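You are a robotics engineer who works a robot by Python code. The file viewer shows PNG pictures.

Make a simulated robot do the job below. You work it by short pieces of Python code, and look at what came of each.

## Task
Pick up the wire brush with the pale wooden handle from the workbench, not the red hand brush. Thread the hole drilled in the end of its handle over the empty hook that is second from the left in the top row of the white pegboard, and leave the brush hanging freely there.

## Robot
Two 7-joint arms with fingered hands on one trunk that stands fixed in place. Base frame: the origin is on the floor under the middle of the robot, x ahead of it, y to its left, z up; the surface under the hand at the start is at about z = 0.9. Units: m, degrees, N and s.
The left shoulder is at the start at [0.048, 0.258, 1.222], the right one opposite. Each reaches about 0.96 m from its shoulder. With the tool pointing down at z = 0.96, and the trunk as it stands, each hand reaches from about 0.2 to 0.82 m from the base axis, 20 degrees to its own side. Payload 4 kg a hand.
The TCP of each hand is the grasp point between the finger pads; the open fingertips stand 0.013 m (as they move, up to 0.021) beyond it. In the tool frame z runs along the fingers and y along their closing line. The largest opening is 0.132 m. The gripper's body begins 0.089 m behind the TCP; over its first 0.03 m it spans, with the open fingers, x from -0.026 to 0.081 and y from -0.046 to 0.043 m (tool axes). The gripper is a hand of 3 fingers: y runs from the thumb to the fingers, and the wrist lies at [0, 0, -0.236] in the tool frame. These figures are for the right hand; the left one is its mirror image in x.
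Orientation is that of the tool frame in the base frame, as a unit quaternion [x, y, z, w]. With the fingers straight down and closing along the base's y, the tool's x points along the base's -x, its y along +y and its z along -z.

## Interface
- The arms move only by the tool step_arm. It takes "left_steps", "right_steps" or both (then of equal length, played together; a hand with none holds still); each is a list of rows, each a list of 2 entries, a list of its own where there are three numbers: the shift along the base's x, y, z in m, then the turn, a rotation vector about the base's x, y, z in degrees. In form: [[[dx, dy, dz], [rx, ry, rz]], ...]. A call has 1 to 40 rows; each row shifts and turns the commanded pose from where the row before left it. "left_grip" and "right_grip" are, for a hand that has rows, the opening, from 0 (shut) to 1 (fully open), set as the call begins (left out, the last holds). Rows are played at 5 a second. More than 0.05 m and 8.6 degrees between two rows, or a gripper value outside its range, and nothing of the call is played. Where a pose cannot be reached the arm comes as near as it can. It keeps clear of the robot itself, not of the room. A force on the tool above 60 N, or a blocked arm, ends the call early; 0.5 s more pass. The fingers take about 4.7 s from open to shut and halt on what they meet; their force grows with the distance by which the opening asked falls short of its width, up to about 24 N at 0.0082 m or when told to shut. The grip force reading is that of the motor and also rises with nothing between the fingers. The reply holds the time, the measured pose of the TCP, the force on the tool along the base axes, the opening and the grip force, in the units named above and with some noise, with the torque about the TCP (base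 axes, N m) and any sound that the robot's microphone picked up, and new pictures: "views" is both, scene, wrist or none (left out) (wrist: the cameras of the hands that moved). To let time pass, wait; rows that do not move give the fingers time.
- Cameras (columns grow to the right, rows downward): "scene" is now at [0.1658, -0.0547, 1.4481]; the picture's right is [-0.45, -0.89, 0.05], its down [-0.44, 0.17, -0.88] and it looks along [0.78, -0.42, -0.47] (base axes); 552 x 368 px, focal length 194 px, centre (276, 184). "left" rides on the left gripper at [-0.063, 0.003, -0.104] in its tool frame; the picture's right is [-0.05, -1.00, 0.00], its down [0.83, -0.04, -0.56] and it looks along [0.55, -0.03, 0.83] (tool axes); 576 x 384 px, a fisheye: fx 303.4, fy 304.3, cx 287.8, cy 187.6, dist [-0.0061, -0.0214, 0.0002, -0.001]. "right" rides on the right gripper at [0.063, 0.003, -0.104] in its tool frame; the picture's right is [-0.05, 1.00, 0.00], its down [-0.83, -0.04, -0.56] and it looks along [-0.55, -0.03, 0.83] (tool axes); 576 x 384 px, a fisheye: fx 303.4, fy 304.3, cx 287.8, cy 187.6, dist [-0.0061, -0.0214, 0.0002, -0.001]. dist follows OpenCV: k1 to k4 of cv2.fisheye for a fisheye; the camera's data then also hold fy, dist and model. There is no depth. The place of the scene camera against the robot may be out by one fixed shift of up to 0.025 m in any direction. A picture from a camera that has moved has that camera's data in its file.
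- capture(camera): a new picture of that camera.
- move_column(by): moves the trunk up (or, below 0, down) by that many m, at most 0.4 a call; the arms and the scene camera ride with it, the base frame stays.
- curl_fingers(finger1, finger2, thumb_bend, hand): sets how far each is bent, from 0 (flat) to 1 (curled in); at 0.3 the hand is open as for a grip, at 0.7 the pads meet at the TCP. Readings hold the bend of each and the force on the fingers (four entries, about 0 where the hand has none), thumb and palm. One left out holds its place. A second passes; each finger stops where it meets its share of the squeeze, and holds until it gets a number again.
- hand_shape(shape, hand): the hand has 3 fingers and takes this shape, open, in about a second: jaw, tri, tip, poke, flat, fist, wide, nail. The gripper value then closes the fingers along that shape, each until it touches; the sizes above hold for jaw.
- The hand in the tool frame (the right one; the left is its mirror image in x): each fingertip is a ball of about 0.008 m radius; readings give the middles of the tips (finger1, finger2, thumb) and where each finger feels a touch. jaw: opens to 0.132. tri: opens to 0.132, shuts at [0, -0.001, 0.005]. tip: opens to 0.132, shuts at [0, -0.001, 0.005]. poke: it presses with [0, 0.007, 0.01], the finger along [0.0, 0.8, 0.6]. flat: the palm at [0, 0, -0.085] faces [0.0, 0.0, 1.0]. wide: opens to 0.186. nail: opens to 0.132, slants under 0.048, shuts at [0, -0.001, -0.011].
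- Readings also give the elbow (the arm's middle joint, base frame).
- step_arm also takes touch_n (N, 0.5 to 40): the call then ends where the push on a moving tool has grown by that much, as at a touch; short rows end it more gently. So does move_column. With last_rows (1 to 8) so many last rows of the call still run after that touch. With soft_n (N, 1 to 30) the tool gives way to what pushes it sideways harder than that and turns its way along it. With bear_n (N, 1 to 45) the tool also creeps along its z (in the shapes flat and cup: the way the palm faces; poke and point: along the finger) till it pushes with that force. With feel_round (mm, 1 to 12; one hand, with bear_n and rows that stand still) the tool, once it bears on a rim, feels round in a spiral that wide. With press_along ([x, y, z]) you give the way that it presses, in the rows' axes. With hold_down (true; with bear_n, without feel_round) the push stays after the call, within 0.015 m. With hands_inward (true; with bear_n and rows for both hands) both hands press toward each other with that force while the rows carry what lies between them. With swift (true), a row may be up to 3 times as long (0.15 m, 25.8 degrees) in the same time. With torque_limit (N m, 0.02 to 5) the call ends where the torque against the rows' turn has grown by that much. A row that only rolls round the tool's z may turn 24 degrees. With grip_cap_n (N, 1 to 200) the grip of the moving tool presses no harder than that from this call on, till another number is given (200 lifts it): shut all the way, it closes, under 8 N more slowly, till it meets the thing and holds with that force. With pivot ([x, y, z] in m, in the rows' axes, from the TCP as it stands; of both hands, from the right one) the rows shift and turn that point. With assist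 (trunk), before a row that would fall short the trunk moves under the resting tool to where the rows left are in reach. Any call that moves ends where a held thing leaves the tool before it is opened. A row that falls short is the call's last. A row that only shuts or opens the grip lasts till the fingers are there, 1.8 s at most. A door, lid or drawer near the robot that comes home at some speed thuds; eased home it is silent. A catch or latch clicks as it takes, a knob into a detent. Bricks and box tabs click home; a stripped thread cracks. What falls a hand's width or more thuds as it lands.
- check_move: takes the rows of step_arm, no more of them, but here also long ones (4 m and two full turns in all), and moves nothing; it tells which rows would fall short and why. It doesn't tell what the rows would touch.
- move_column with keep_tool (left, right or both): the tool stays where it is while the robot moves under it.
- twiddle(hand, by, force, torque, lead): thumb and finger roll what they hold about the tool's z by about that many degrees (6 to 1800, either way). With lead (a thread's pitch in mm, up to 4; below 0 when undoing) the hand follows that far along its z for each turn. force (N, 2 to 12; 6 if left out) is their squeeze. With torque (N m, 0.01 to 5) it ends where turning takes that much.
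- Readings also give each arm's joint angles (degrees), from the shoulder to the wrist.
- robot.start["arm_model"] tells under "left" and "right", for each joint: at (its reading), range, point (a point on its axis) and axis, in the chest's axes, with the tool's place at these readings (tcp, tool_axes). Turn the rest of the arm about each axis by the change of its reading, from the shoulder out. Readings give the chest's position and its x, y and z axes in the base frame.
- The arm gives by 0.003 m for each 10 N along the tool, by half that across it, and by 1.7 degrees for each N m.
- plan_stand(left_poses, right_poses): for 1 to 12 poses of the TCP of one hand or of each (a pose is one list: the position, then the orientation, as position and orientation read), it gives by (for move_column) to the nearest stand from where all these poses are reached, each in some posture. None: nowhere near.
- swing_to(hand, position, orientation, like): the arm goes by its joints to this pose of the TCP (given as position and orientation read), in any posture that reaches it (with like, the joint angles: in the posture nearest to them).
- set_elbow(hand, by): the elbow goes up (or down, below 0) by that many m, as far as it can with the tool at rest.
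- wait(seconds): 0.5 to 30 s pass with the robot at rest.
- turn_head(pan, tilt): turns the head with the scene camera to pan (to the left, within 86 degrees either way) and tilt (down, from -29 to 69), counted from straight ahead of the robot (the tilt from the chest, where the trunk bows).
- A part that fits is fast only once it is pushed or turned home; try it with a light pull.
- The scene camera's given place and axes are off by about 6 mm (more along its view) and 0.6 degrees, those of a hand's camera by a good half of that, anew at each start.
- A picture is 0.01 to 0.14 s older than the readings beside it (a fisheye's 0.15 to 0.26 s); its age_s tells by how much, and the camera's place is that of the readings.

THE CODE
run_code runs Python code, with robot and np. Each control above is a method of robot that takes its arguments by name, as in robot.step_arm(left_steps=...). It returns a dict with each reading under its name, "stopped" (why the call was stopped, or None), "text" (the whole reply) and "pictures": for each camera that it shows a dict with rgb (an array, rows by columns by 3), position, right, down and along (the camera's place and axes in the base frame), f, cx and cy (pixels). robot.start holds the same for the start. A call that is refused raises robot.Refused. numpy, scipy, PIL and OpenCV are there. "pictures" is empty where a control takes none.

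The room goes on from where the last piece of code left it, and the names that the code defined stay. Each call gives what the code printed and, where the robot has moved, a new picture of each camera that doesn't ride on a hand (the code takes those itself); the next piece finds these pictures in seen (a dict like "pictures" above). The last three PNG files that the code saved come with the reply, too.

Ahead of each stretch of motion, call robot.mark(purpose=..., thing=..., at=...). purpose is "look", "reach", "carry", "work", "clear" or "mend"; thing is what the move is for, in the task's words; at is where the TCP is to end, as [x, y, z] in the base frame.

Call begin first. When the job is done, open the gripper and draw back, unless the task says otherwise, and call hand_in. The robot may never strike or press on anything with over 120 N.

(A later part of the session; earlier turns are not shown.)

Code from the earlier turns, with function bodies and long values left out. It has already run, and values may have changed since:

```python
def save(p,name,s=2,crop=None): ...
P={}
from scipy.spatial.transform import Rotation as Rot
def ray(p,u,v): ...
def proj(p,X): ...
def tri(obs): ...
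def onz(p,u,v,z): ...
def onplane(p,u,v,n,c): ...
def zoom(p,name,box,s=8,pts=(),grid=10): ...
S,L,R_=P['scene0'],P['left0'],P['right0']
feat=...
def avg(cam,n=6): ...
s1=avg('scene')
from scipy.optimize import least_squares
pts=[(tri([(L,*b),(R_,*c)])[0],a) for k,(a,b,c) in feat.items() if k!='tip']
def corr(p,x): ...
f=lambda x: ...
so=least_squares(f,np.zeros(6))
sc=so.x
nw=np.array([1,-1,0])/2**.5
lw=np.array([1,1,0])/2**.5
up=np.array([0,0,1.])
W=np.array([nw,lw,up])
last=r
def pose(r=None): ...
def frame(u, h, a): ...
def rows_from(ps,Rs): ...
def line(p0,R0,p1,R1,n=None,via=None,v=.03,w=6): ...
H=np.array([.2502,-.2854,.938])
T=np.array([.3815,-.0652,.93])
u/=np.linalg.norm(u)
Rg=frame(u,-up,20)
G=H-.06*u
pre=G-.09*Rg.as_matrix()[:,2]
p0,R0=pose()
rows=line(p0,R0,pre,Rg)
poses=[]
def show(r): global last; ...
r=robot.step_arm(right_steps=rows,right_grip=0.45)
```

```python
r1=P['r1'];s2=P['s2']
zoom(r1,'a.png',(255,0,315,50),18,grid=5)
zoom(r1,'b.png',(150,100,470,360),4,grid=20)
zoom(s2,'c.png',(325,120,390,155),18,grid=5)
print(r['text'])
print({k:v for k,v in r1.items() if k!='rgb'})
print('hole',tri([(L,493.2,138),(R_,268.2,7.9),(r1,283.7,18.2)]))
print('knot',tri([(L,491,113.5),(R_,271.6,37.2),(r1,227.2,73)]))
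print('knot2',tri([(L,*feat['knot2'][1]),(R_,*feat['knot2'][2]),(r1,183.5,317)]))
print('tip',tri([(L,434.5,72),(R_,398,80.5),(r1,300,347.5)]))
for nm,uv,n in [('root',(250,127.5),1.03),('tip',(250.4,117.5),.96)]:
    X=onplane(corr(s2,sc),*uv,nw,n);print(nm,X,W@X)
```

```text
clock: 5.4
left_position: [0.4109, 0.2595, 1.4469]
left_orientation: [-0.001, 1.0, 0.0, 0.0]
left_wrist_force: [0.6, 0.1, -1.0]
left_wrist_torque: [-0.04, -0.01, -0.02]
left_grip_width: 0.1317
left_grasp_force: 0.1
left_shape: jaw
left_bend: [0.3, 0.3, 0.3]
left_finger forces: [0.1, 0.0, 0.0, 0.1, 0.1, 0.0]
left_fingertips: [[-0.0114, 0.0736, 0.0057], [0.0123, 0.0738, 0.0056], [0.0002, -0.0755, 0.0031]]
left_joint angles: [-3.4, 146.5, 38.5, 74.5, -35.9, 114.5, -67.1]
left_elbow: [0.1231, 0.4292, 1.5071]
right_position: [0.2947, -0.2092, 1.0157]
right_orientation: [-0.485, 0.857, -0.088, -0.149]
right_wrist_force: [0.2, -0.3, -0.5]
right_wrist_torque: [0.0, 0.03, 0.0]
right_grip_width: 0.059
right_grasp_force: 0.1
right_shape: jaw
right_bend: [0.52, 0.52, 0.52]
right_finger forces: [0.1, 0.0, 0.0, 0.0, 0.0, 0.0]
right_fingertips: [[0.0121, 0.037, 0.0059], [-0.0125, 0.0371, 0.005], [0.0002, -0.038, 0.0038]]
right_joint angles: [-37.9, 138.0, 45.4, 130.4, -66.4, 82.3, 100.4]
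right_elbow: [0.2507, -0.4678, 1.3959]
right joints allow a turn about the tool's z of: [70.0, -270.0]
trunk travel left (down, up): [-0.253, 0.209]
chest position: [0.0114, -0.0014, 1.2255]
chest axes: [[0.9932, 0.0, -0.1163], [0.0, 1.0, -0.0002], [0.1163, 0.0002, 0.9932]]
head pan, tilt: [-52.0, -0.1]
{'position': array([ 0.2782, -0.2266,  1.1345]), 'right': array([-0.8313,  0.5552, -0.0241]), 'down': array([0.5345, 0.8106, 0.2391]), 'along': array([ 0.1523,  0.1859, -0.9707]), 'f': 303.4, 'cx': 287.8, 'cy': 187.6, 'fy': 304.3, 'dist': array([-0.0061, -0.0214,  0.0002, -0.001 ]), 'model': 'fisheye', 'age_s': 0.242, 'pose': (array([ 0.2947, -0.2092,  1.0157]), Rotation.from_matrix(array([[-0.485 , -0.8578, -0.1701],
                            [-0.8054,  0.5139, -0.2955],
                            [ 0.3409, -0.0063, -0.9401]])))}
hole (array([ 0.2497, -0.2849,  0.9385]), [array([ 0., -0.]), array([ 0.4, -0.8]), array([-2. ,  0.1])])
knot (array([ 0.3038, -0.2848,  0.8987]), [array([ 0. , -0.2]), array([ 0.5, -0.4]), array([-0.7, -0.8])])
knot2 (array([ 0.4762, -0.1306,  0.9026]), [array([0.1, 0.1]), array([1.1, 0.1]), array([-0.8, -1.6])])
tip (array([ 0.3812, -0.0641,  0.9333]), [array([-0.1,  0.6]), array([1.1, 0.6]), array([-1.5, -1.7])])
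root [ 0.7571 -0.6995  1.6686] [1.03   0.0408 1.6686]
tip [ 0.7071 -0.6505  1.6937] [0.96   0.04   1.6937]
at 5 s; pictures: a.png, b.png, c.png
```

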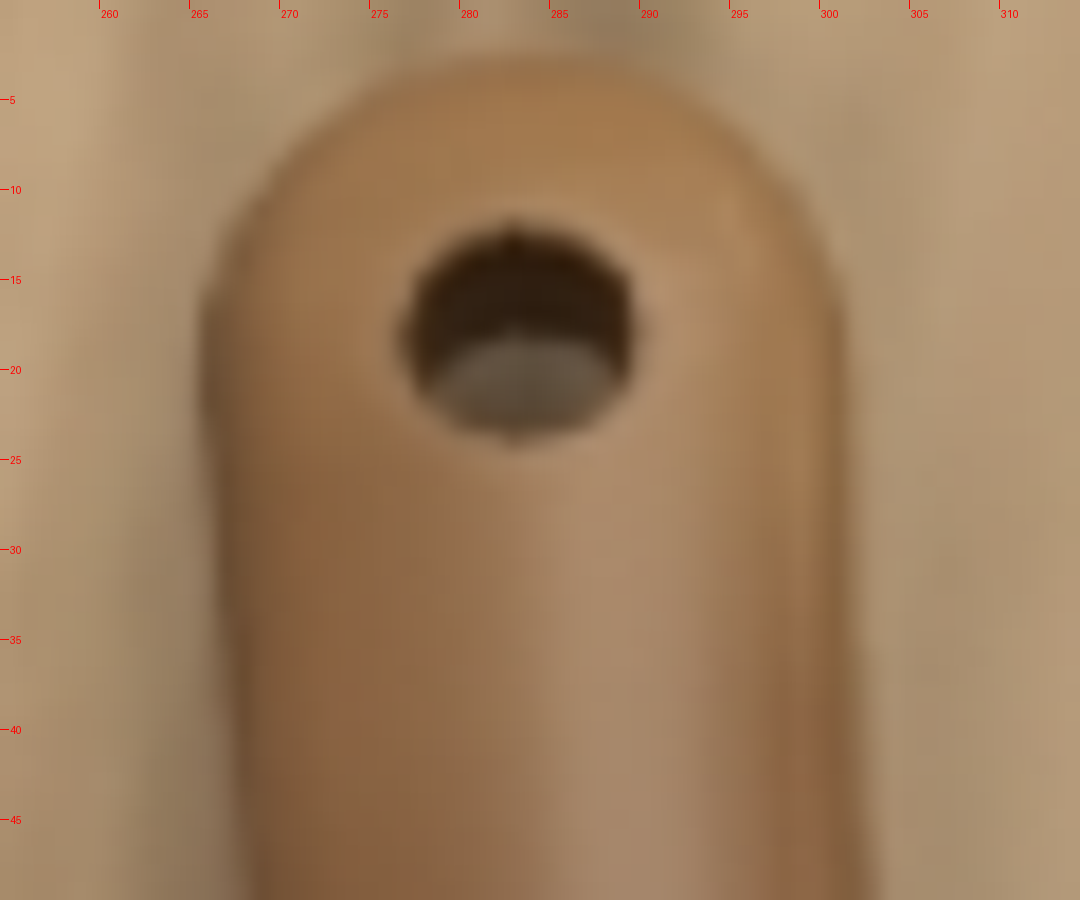

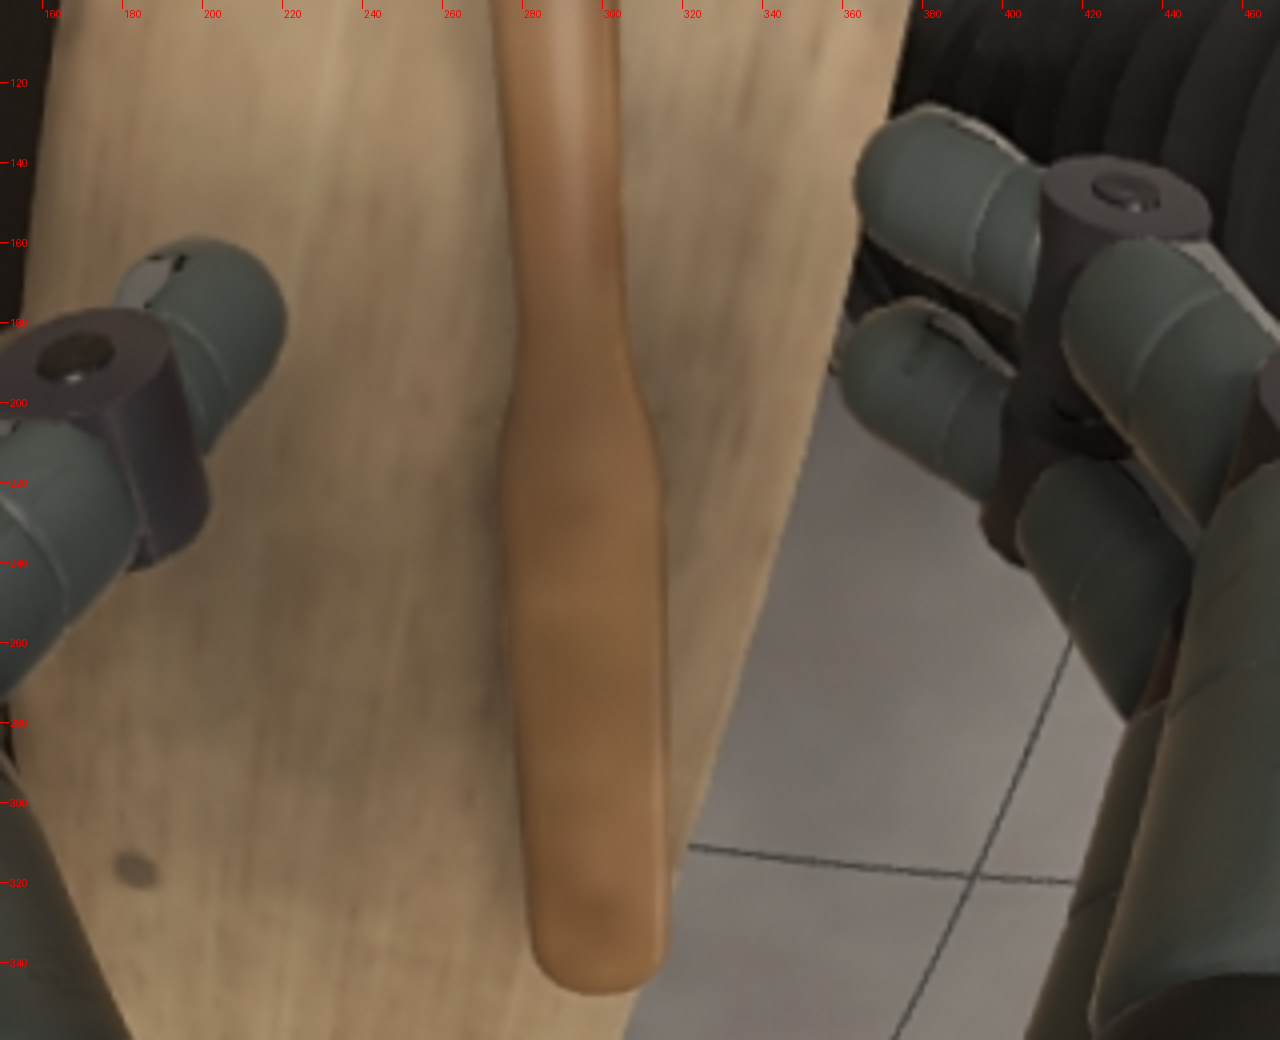

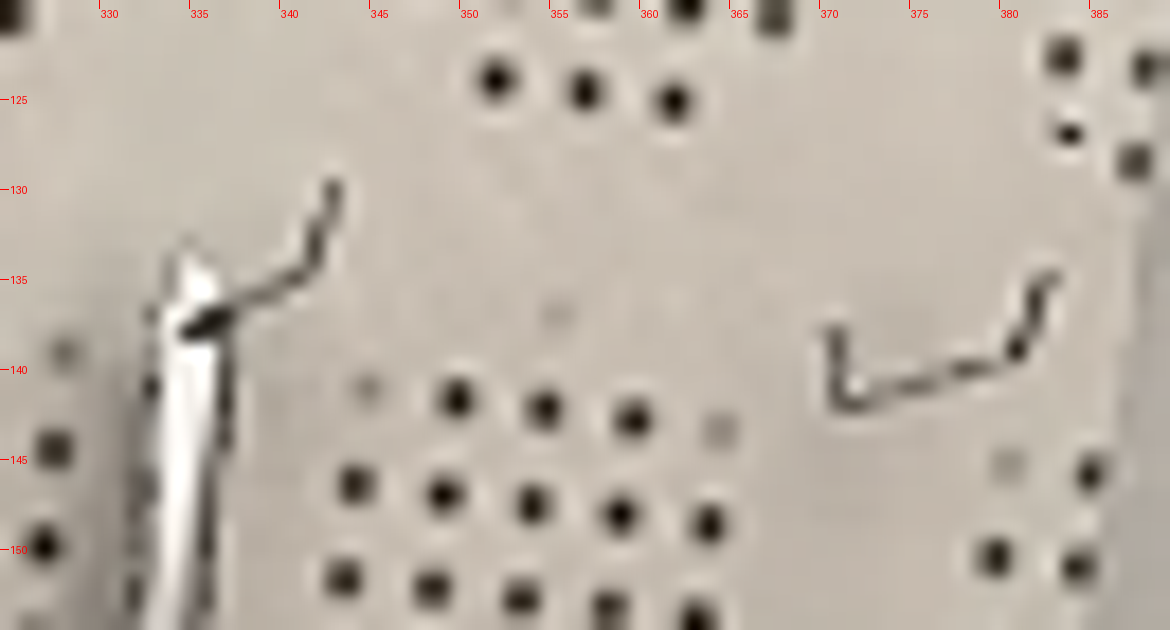

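```python
q=corr(s2,sc)
X=onplane(q,371,142.2,nw,1.028);l5=X@lw
for uv in [(371,142.2),(370.7,137.7),(381,139.3),(382.7,134.8)]: print(W@onplane(q,*uv,lw,l5))
for z,uv in [(.9385,(283.3,18)),(.9385,(276.8,18)),(.9385,(289.9,18)),(.9385,(283.2,11.8)),(.9385,(283.3,24.1))]: print('hole',onz(r1,*uv,z))
top=onz(r1,283.2,11.8,.9385);o,d=ray(r1,283.3,17.9);print('far rim',o+d*((top-o)@u)/(d@u))
for a,b in [((265.5,20),(301.6,20)),((268.5,50),(303.4,50)),((272.5,100),(304,100)),((276.5,140),(304.8,140)),((279,180),(306,180)),((274.5,220),(315,220)),((281,320),(317,320))]:
    A=onz(r1,*a,.932);B=onz(r1,*b,.932);print((A+B)/2,np.linalg.norm(A-B),((A+B)/2-H)@u)
# height of handle centre line from the left camera
cl=[(onz(r1,*a,.932)+onz(r1,*b,.932))/2 for a,b in [((265.5,20),(301.6,20)),((268.5,50),(303.4,50)),((272.5,100),(304,100)),((276.5,140),(304.8,140)),((279,180),(306,180)),((274.5,220),(315,220)),((281,320),(317,320))]]
zoom(corr(S,sc),'a.png',(205,325,355,368),8,pts=proj(corr(S,sc),np.array(cl)))
p,Rr=pose();zoom(r1,'b.png',(150,100,470,260),4,pts=proj(r1,p+Rr.apply(np.array(r['right_fingertips']))),grid=20)
```

```text
[ 1.028  -0.524   1.6672]
[ 1.0351 -0.524   1.6892]
[ 0.9566 -0.524   1.6704]
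[ 0.9491 -0.524   1.6884]
hole [ 0.2487 -0.2845  0.9385]
hole [ 0.2522 -0.287   0.9385]
hole [ 0.2451 -0.2821  0.9385]
hole [ 0.2462 -0.2884  0.9385]
hole [ 0.2511 -0.2809  0.9385]
far rim [ 0.2466 -0.2886  0.925 ]
[ 0.2483 -0.2853  0.932 ] 0.02420230587038604 0.0008374598967529145
[ 0.2591 -0.2663  0.932 ] 0.023114499093033116 -0.020953953936190456
[ 0.2768 -0.237   0.932 ] 0.02079882833290163 -0.055135316296131366
[ 0.2903 -0.2139  0.932 ] 0.018899467012127122 -0.08191402494782916
[ 0.3043 -0.1905  0.932 ] 0.018462414856452586 -0.10924004991338956
[ 0.319  -0.1655  0.932 ] 0.02874531667519923 -0.13822751707202796
[ 0.365  -0.0886  0.932 ] 0.029976077235840982 -0.22786216296262368
at 5 s; pictures: a.png, b.png
```

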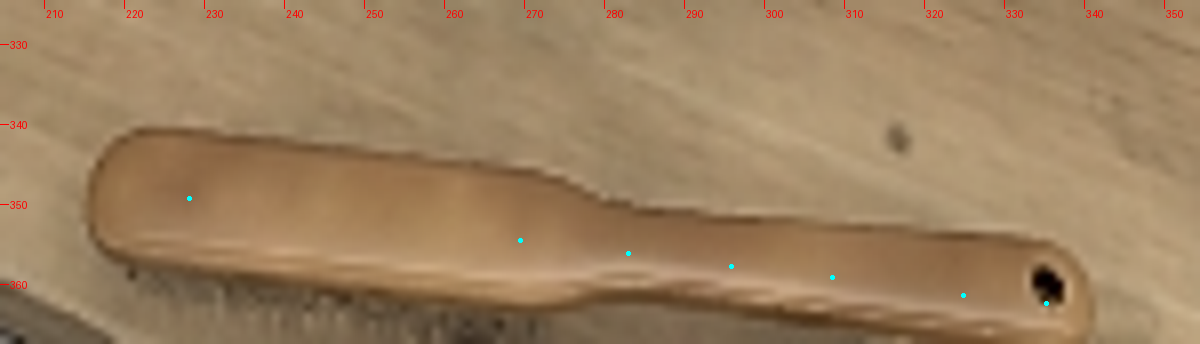

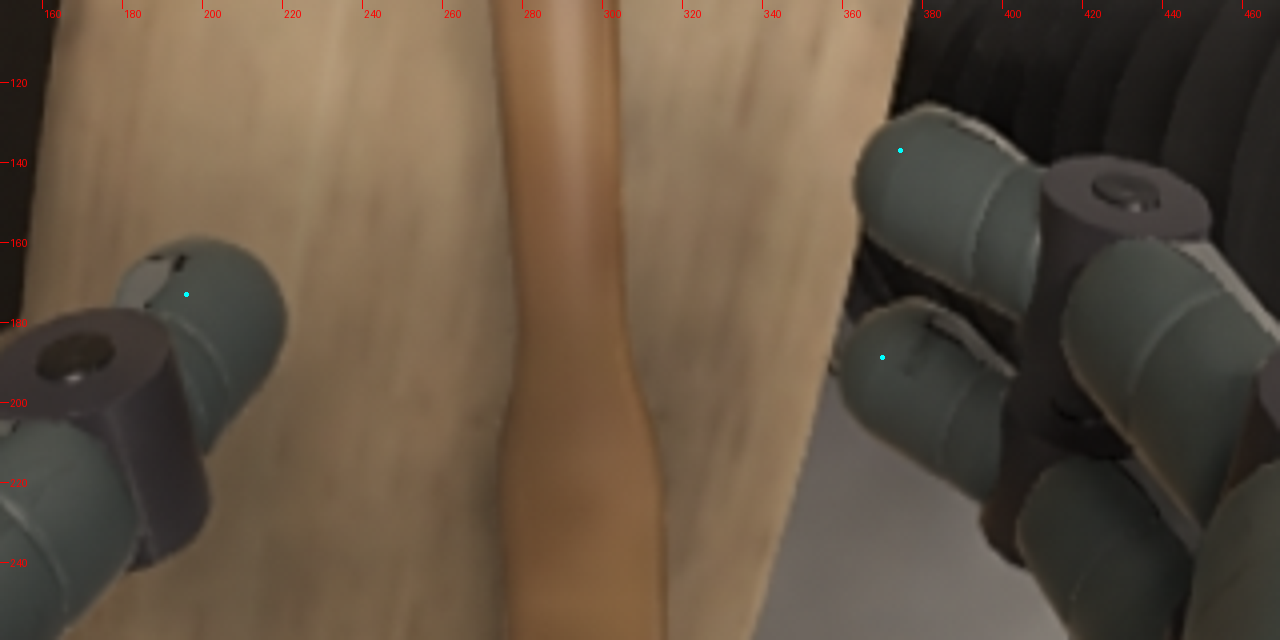

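```python
def hangpose(n,l,z,b,a,d):
    b=np.radians(b);hh=nw*np.cos(b)-up*np.sin(b);uu=up*np.cos(b)+nw*np.sin(b)
    X=W.T@np.array([n,l,z])-d*uu
    return X,frame(uu,hh,a)
for a in [0,10,20]:
  for n in [.945,.975,1.005]:
    X,Rr=hangpose(n,.04,1.71,65,a,.06)
    print(a,n,robot.plan_stand(right_poses=[X.tolist()+Rr.as_quat().tolist()])['text'])
```

```text
0 0.945 by: None
0 0.975 by: None
0 1.005 by: None
10 0.945 by: None
10 0.975 by: None
10 1.005 by: None
20 0.945 by: None
20 0.975 by: None
20 1.005 by: None
at 5 s; pictures: scene
```

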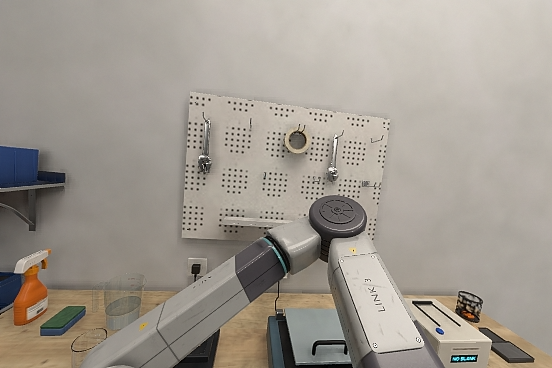

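```python
for a in [10,20,30,40]:
  out=[]
  for b in [40,45,50,55,60,65,70]:
    X,Rr=hangpose(.945,.04,1.705,b,a,.06)
    out.append((b,robot.plan_stand(right_poses=[X.tolist()+Rr.as_quat().tolist()])['text']))
  print(a,out)
q=corr(s2,sc)
for uv in [(190.9,96.7),(196.9,97.5),(202.9,98.3),(208.9,99.1),(189.3,122.6),(187.9,146),(183.2,228.2),(383.6,122.5)]: print(W@onplane(q,*uv,nw,1.03))
for uv in [(200,237.5),(374,246.5)]: print(W@onplane(q,*uv,nw,1.03))
for u_,v_ in [(0,268),(300,504),(470,600),(660,685)]: print(W@onz(R_,u_/2,v_/2,.8995))
```

```text
10 [(40, 'by: 0.2'), (45, 'by: 0.2'), (50, 'by: None'), (55, 'by: None'), (60, 'by: None'), (65, 'by: None'), (70, 'by: None')]
20 [(40, 'by: 0.2'), (45, 'by: 0.2'), (50, 'by: 0.2'), (55, 'by: 0.2'), (60, 'by: None'), (65, 'by: None'), (70, 'by: None')]
30 [(40, 'by: 0.2'), (45, 'by: 0.2'), (50, 'by: 0.2'), (55, 'by: 0.2'), (60, 'by: 0.2'), (65, 'by: 0.2'), (70, 'by: None')]
40 [(40, 'by: 0.2'), (45, 'by: 0.2'), (50, 'by: 0.2'), (55, 'by: 0.2'), (60, 'by: 0.2'), (65, 'by: 0.2'), (70, 'by: 0.2')]
[1.03   0.2929 1.7648]
[1.03   0.2689 1.7648]
[1.03   0.2447 1.7648]
[1.03   0.2204 1.7648]
[1.03   0.293  1.6589]
[1.03   0.2929 1.5616]
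[1.03   0.2918 1.2057]
[ 1.03   -0.5754  1.7648]
[1.03   0.2187 1.1678]
[ 1.03   -0.6113  1.1657]
[ 1.0481 -0.499   0.8995]
[1.0502 0.1002 0.8995]
[1.0521 0.4003 0.8995]
[1.054  0.8399 0.8995]
at 5 s; pictures: scene
```

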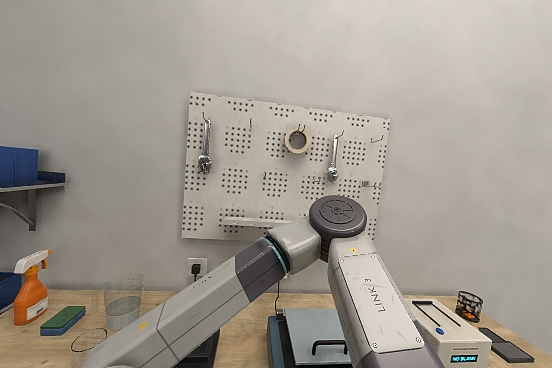

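```python
zoom(R_,'a.png',(0,190,210,384),6)
zoom(S,'b.png',(270,110,420,220),8)
zoom(s2,'c.png',(175,190,305,290),9)
def reach(a,b,d,z=1.71):
    lo,hi=.85,1.2
    for _ in range(6):
        m=(lo+hi)/2;X,Rr=hangpose(m,.04,z,b,a,d)
        if 'None' in robot.plan_stand(right_poses=[X.tolist()+Rr.as_quat().tolist()])['text']: hi=m
        else: lo=m
    X,Rr=hangpose(lo,.04,z,b,a,d)
    return round(lo,3),W@(X+Rr.apply([0,0,-.236]))
for a,b in [(20,55),(30,55),(40,55),(45,55),(30,10),(45,10)]: print(a,b,reach(a,b,.06))
p0,R0=pose()
for n in [1.0,1.05,1.1]:
    X,Rr=hangpose(n,.04,1.51,55,20,.06)
    print(robot.check_move(right_steps=line(p0,R0,X,Rr,n=30))['text'])
```

```text
20 55 (0.959, array([0.7169, 0.04  , 1.8109]))
30 55 (1.003, array([0.7401, 0.04  , 1.7753]))
40 55 (1.041, array([0.7643, 0.04  , 1.7367]))
45 55 (1.058, array([0.7762, 0.04  , 1.7166]))
30 10 (1.058, array([0.8256, 0.04  , 1.5702]))
45 10 (1.041, array([0.8377, 0.04  , 1.5155]))
every row is in reach
right fingertips at the last pose, as now bent (base frame): [[0.682, -0.677, 1.482], [0.672, -0.667, 1.462], [0.729, -0.618, 1.472]]
right hand would fall short: row 29, 30 (row 29: joint 2 at its end (1 is at the shoulder); short by 0.015 m and 2.0 degrees; the last pose is in reach with the trunk moved by 0.05 m; with assist the robot looks for a place from which the rows are in reach)
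right fingertips at the last pose, as now bent (base frame): [[0.717, -0.712, 1.482], [0.707, -0.702, 1.462], [0.765, -0.653, 1.472]]
right hand would fall short: row 26, 27, 28, 29, 30 (row 26: joint 2 at its end (1 is at the shoulder); short by 0.011 m and 1.0 degrees; the last pose is in reach with the trunk moved by 0.2 m; with assist the robot looks for a place from which the rows are in reach)
right fingertips at the last pose, as now bent (base frame): [[0.752, -0.747, 1.482], [0.743, -0.737, 1.462], [0.8, -0.689, 1.472]]
at 5 s; pictures: scene, a.png, b.png, c.png
```

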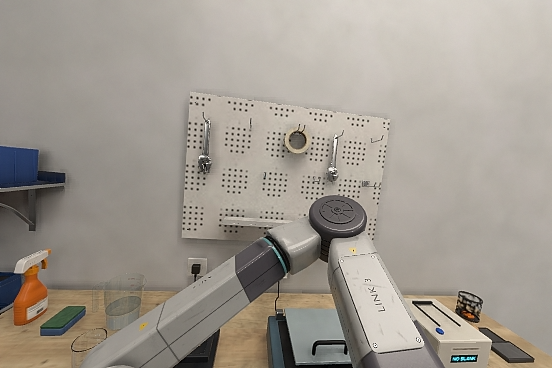

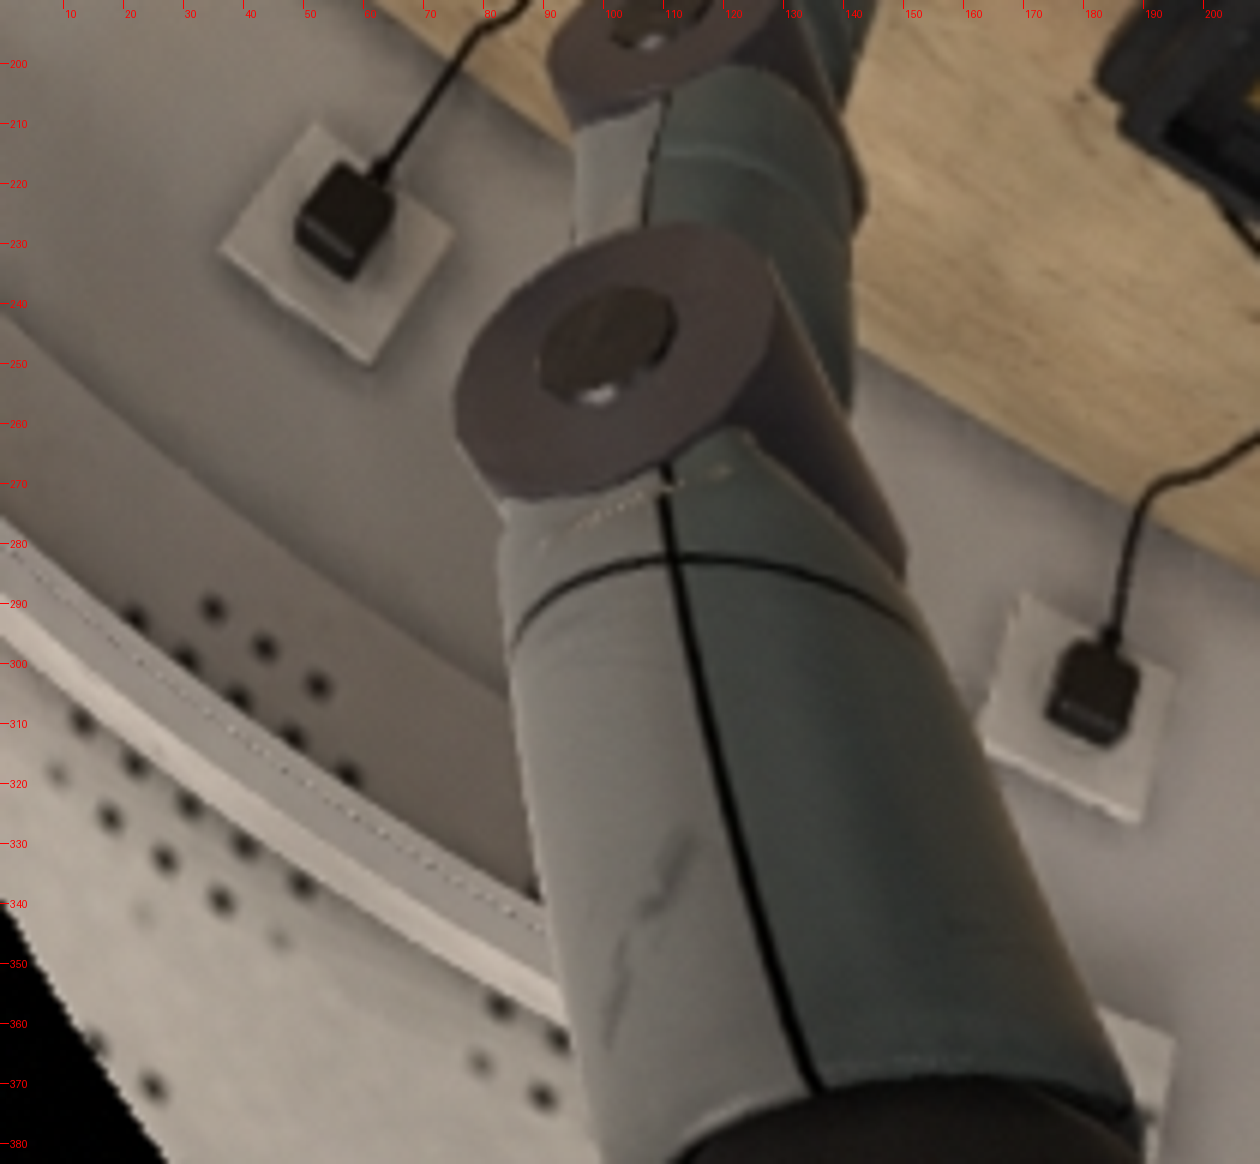

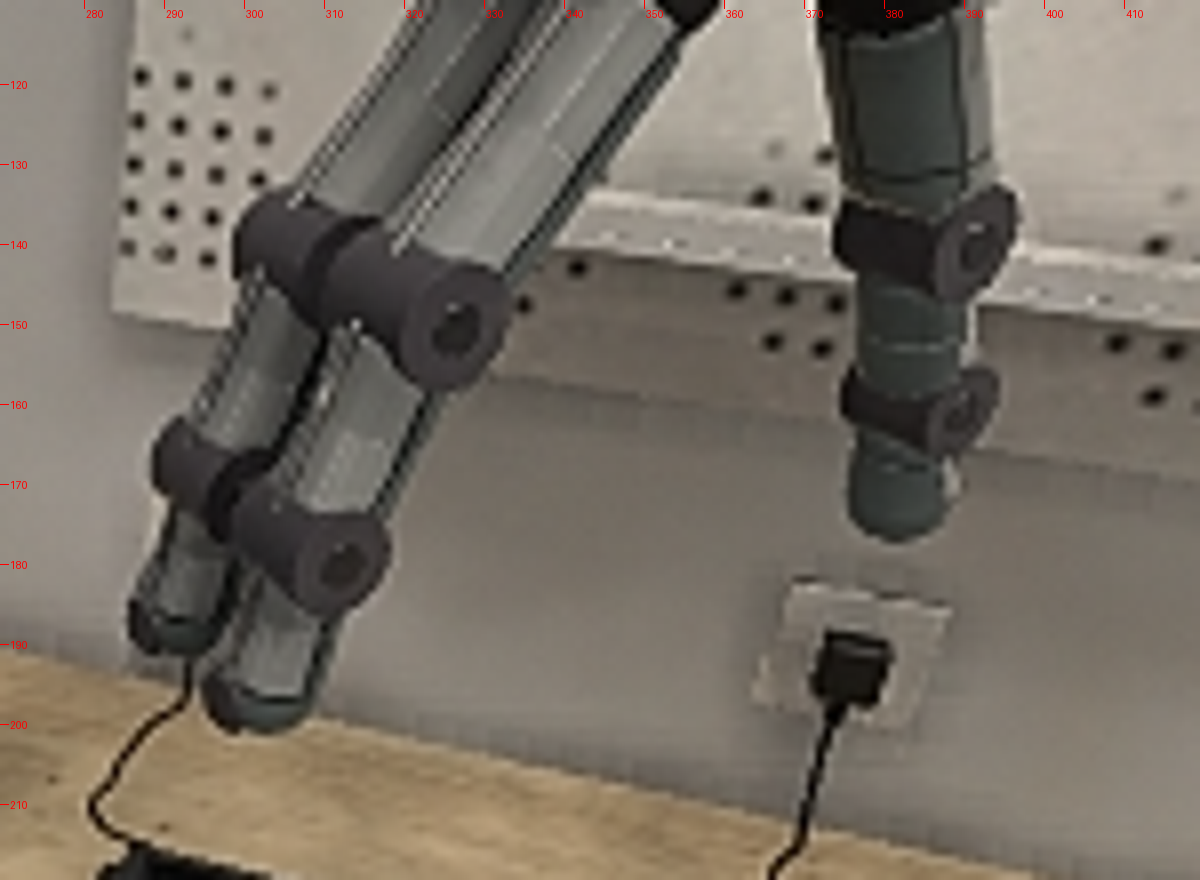

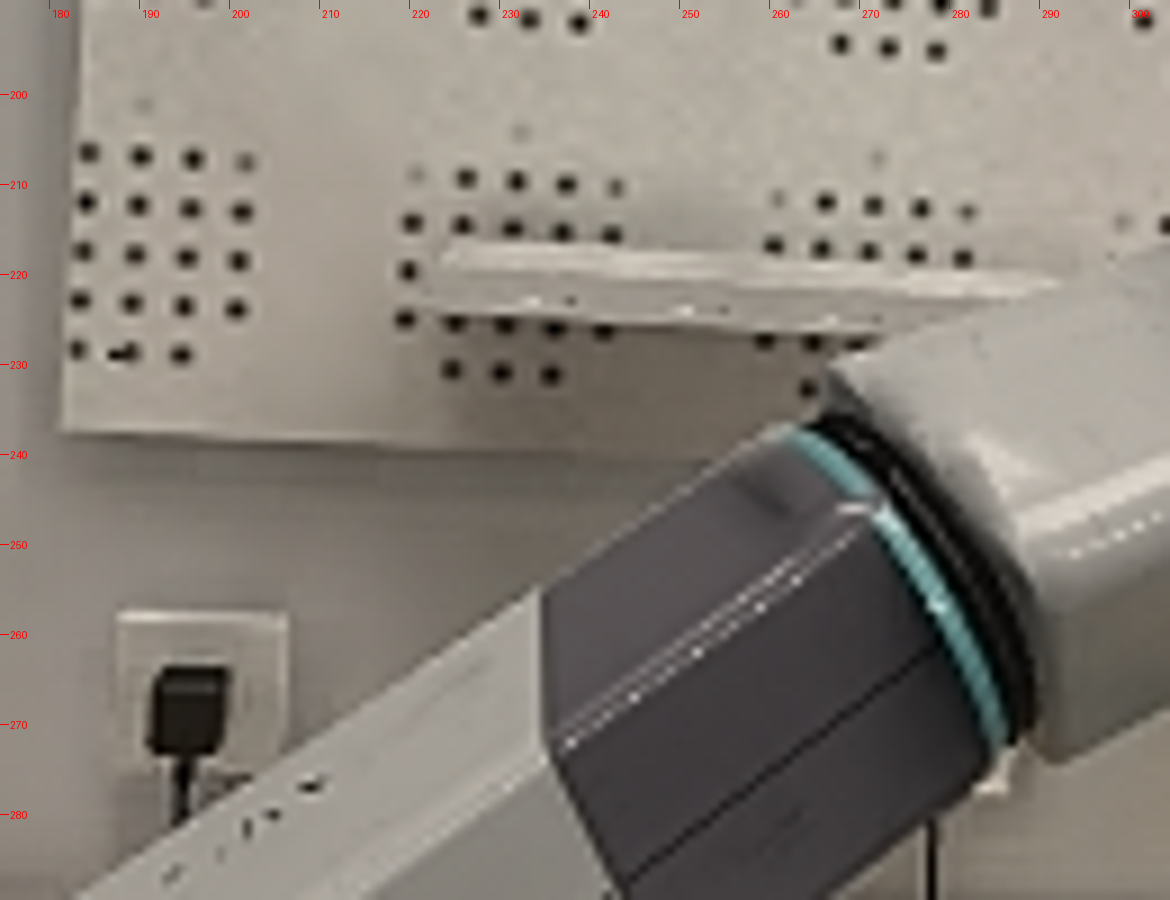

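```python
Sc=corr(S,sc);q=corr(s2,sc)
for obs in [[(R_,52.5,303.8),(Sc,366,152.1),(q,264.2,232.7)],[(R_,43.5,297.4),(Sc,372.2,153)],[(R_,189,326.5),(q,187.6,257.3)],[(R_,163,314.5),(q,206.6,258)],[(R_,61,250.5),(Sc,368.3,181.8)],[(R_,36,231),(Sc,388.3,185.3)]]:
    X,e=tri(obs);print(W@X,e)
for n in [1.0,1.03,1.06]:
    a_=onplane(R_,52.5,303.8,nw,n);b_=onplane(R_,34.8,290.9,nw,n);c_=onplane(R_,49.7,336.8,nw,n);d_=onplane(R_,13,309.5,nw,n)
    e_=onplane(q,190.9,96.7,nw,n);f_=onplane(q,383.6,122.5,nw,n)
    print(n,np.linalg.norm(a_-b_)/2,np.linalg.norm(c_-d_)/4,np.linalg.norm(e_-f_)/36, W@a_, W@onplane(q,264.2,232.7,nw,n))
pp=np.array([[.7169,1.8109],[.7401,1.7753],[.7643,1.7367],[.7762,1.7166],[.8256,1.5702],[.8377,1.5155]])
so=least_squares(lambda x:np.hypot(pp[:,0]-x[0],pp[:,1]-1.425)-x[1],[.2,.65]);print(so.x,so.fun)
```

```text
[ 1.038  -0.0637  1.1999] [array([-0.2,  0.9]), array([ 0.2, -0.1]), array([-0. ,  0.6])]
[ 1.0313 -0.0876  1.2007] [array([0.2, 0.3]), array([0.2, 0.1])]
[1.0265 0.2632 1.0743] [array([0.3, 1.1]), array([0.3, 0.6])]
[0.9858 0.1754 1.0967] [array([-0.,  0.]), array([0., 0.])]
[ 1.0431 -0.1091  1.0627] [array([0.3, 0.4]), array([0.3, 0.1])]
[ 1.0369 -0.1902  1.066 ] [array([0.2, 0.2]), array([0.2, 0.1])]
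1.0 0.023494969208188977 0.0234252167408425 0.023283574137773003 [ 1.     -0.0607  1.2116] [ 1.     -0.0603  1.2153]
1.03 0.024598958742284394 0.024525928722486445 0.024118402697579925 [ 1.03   -0.0636  1.2007] [ 1.03   -0.0629  1.2053]
1.06 0.02570294827637993 0.025626640704130326 0.024953231257386865 [ 1.06   -0.0664  1.1897] [ 1.06   -0.0654  1.1952]
[0.1914 0.652 ] [-0.     -0.001   0.0002  0.0015 -0.0014  0.0006]
at 5 s; pictures: none, as the robot has not moved
```

```python
Rg=frame(u,-up,24);G=np.array([.2786,-.2372,.934])
p0,R0=pose()
robot.mark(purpose="reach",thing="wire brush with the pale wooden handle",at=G.tolist())
r=robot.step_arm(right_steps=line(p0,R0,G,Rg,n=6),right_grip=0.33);show(r)
def shot(name):
    p=avg('right',5);p['pose']=pose();P[name]=p;return p
r2=shot('r2');save(r2,'a.png')
zoom(r2,'b.png',(245,0,325,70),14,grid=5)
```

```text
stopped None
clock 7.1
right_position [0.2789, -0.2353, 0.934]
right_orientation [-0.484, 0.85, -0.098, -0.18]
right_wrist_force [-0.6, 0.6, -0.7]
right_wrist_torque [-0.01, -0.03, -0.02]
right_grip_width 0.0438
right_grasp_force 0.1
right_finger forces [0.0, 0.0, 0.1, 0.1, 0.0, 0.1]
right_fingertips [[0.0125, 0.0309, 0.0053], [-0.0117, 0.0301, 0.0046], [-0.0002, -0.0302, 0.004]]
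right_joint angles [-48.7, 138.5, 40.6, 130.6, -77.5, 78.3, 104.0]
right_elbow [0.2817, -0.4685, 1.3547]
chest position [0.0116, -0.0017, 1.2254]
+ right joints allow a turn about the tool's z of [70.0, -270.0]
at 7 s; pictures: scene, a.png, b.png
```

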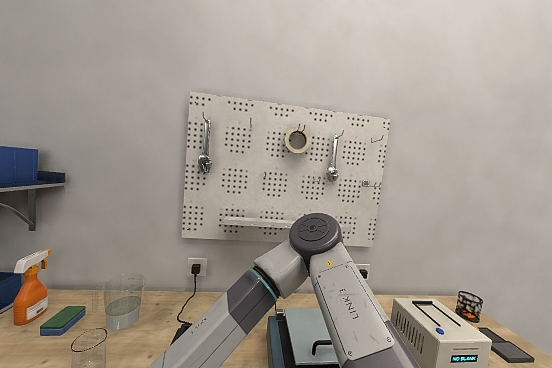

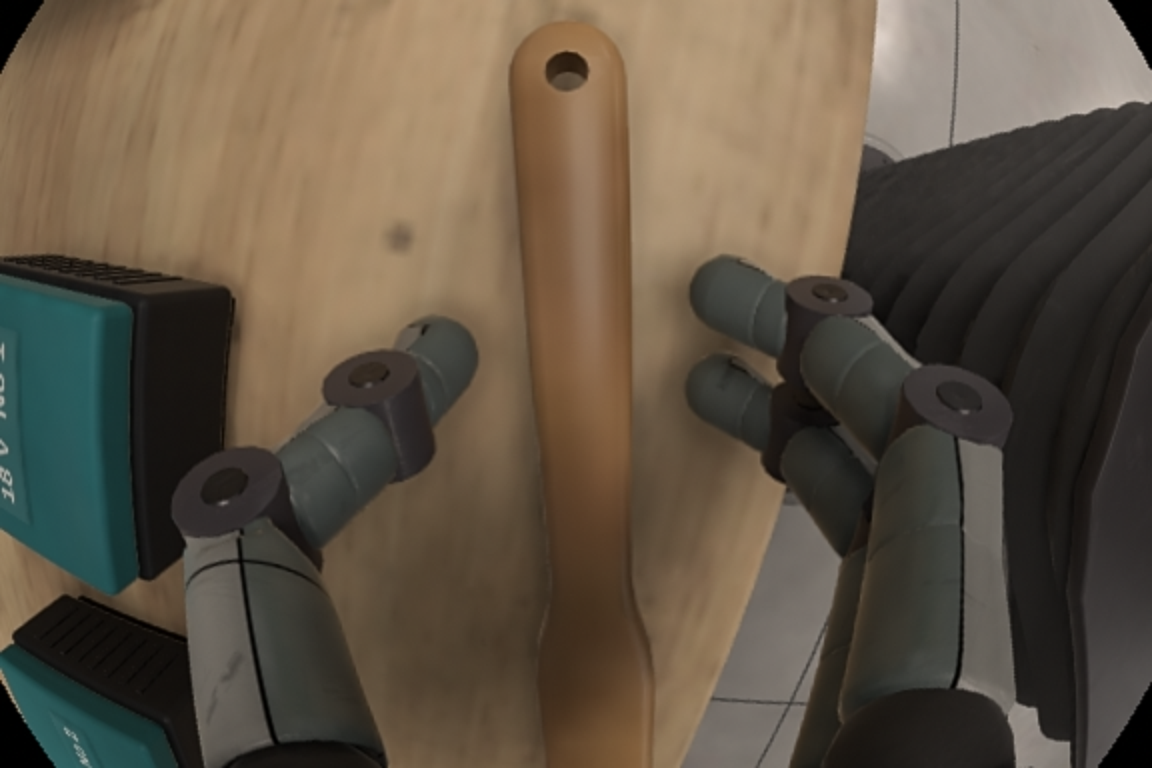

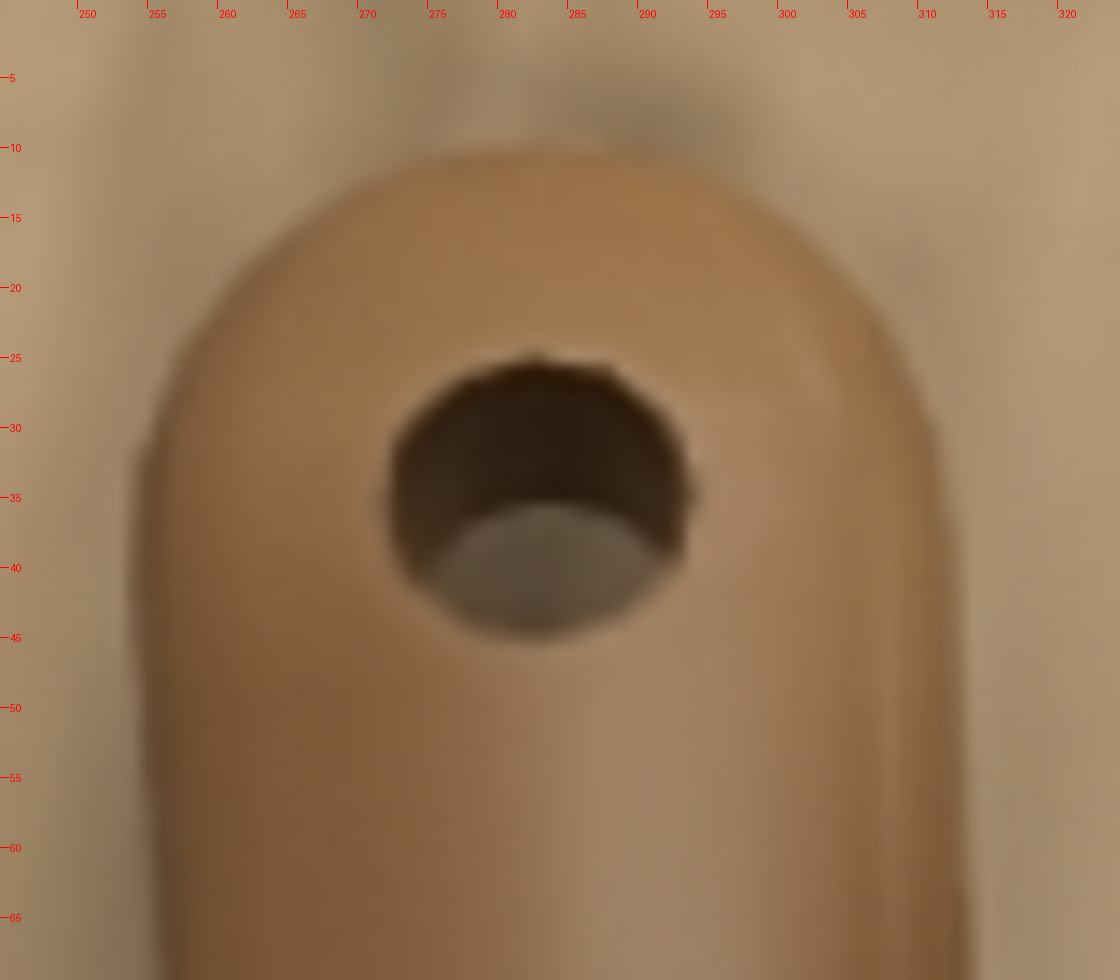

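```python
print(tri([(L,493.2,138),(r1,283.3,18),(r2,283,35.1)]))
Z=[[0,0,0],[0,0,0]]
r=robot.step_arm(right_steps=[Z],right_grip=0.0);show(r)
r3=shot('r3');save(r3,'a.png')
zoom(r3,'b.png',(245,0,325,70),14,grid=5)
```

```text
(array([ 0.2496, -0.2836,  0.9398]), [array([-0.1,  0.1]), array([-0.5,  1.2]), array([-0.1, -1.8])])
stopped None
clock 9.0
right_position [0.2791, -0.235, 0.9336]
right_orientation [-0.484, 0.85, -0.098, -0.18]
right_wrist_force [0.0, 0.4, -0.3]
right_wrist_torque [-0.03, -0.01, 0.03]
right_grip_width 0.018
right_grasp_force 23.7
right_finger forces [11.3, 9.5, 0.0, 0.0, 21.4, 0.0]
right_fingertips [[0.0123, 0.0168, 0.0046], [-0.0113, 0.0157, 0.0049], [-0.0008, -0.0147, 0.0032]]
right_joint angles [-48.8, 138.6, 40.6, 130.5, -77.5, 78.2, 104.1]
right_elbow [0.2833, -0.4668, 1.3549]
chest position [0.0116, -0.0016, 1.2254]
+ left_mean force [0.18, -0.06, 0.18]
+ right_mean force [-0.08, 0.01, -0.06]
+ right_touch [[0.012, 0.013, 0.0051], [-0.0101, 0.0113, 0.0023], [-0.0002, -0.009, 0.0026]]
+ right joints allow a turn about the tool's z of [70.0, -270.0]
at 9 s; pictures: scene, a.png, b.png
```

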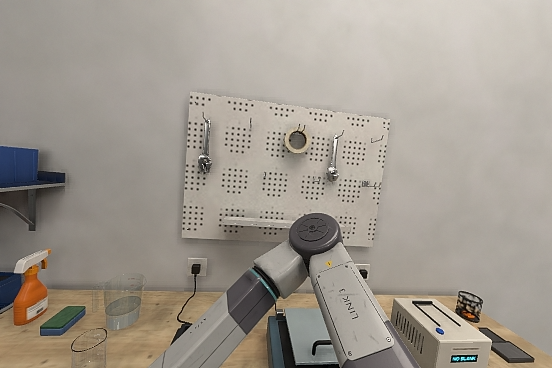

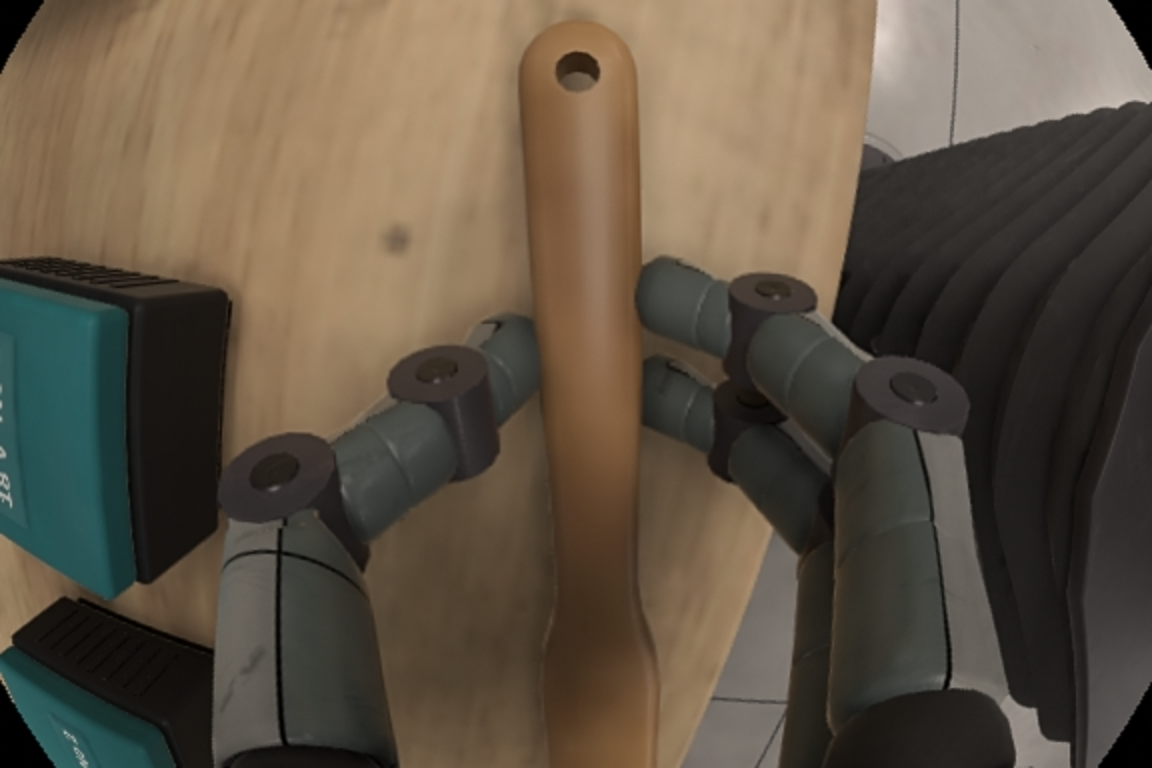

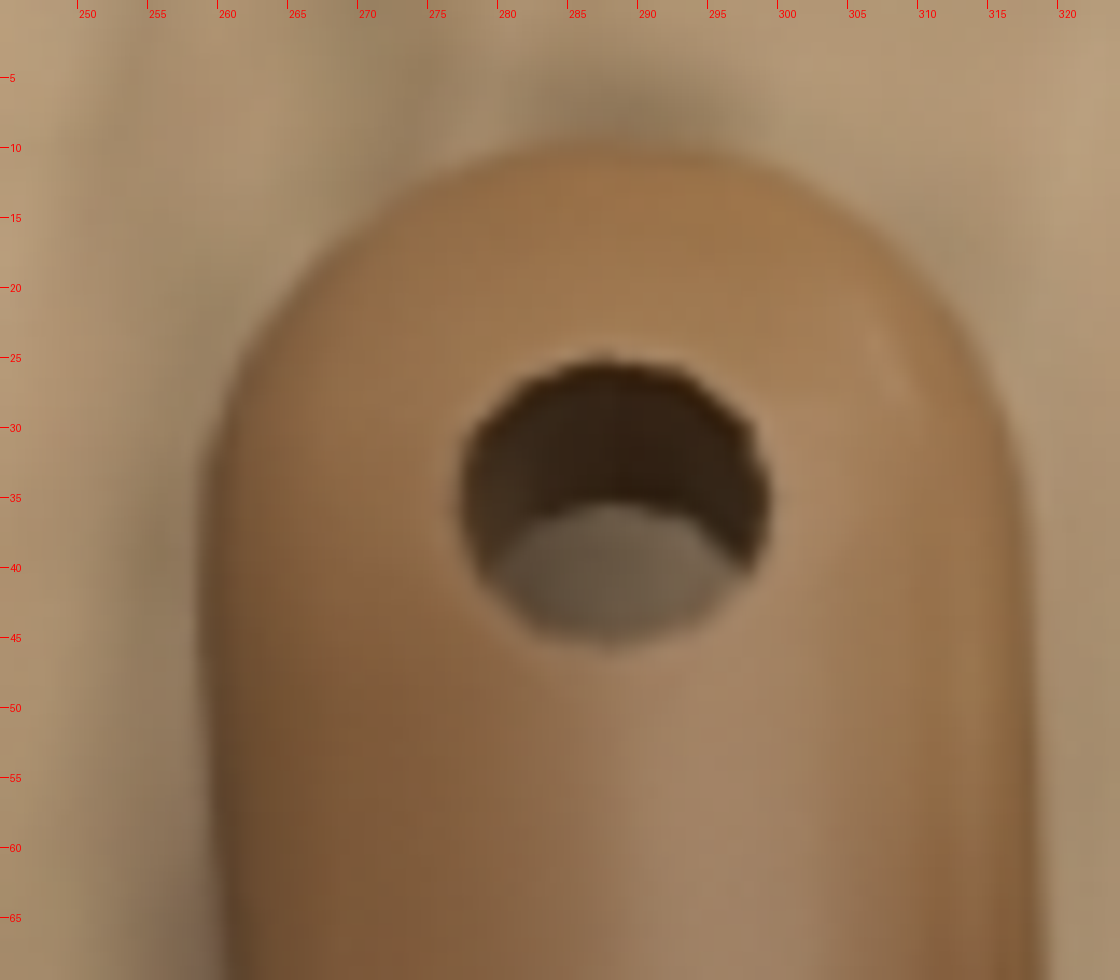

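```python
X,Rr=hangpose(.93,.04,1.72,55,24,.056)
robot.mark(purpose="carry",thing="wire brush with the pale wooden handle",at=X.tolist())
r=robot.move_column(by=0.205);show(r);print(r['chest axes'],r['trunk travel left (down, up)'])
r4=shot('r4');save(r4,'a.png')
zoom(r4,'b.png',(245,0,325,70),14,grid=5)
P['s3']=avg('scene');zoom(P['s3'],'c.png',(170,80,400,300),5)
```

```text
stopped None
clock 12.1
right_position [0.2789, -0.2361, 1.1367]
right_orientation [-0.483, 0.851, -0.101, -0.179]
right_wrist_force [0.1, -0.6, -0.5]
right_wrist_torque [-0.12, 0.03, 0.0]
right_grip_width 0.0185
right_grasp_force 24.0
right_finger forces [12.4, 11.2, 0.0, 0.0, 22.9, 0.1]
right_fingertips [[0.0125, 0.0173, 0.0045], [-0.0113, 0.0157, 0.0049], [-0.0008, -0.0147, 0.0032]]
right_joint angles [-50.7, 146.7, 33.2, 124.2, -71.9, 70.9, 97.5]
right_elbow [0.2547, -0.4308, 1.5974]
chest position [-0.0255, 0.0015, 1.4307]
+ right_touch [[0.0118, 0.0116, 0.0035], [-0.0118, 0.011, 0.0029], [0.0, -0.0082, 0.0031]]
[[1.0, 0.0, -0.0027], [0.0, 1.0, -0.0004], [0.0027, 0.0004, 1.0]] [-0.458, 0.004]
at 12 s; pictures: scene, a.png, b.png, c.png
```

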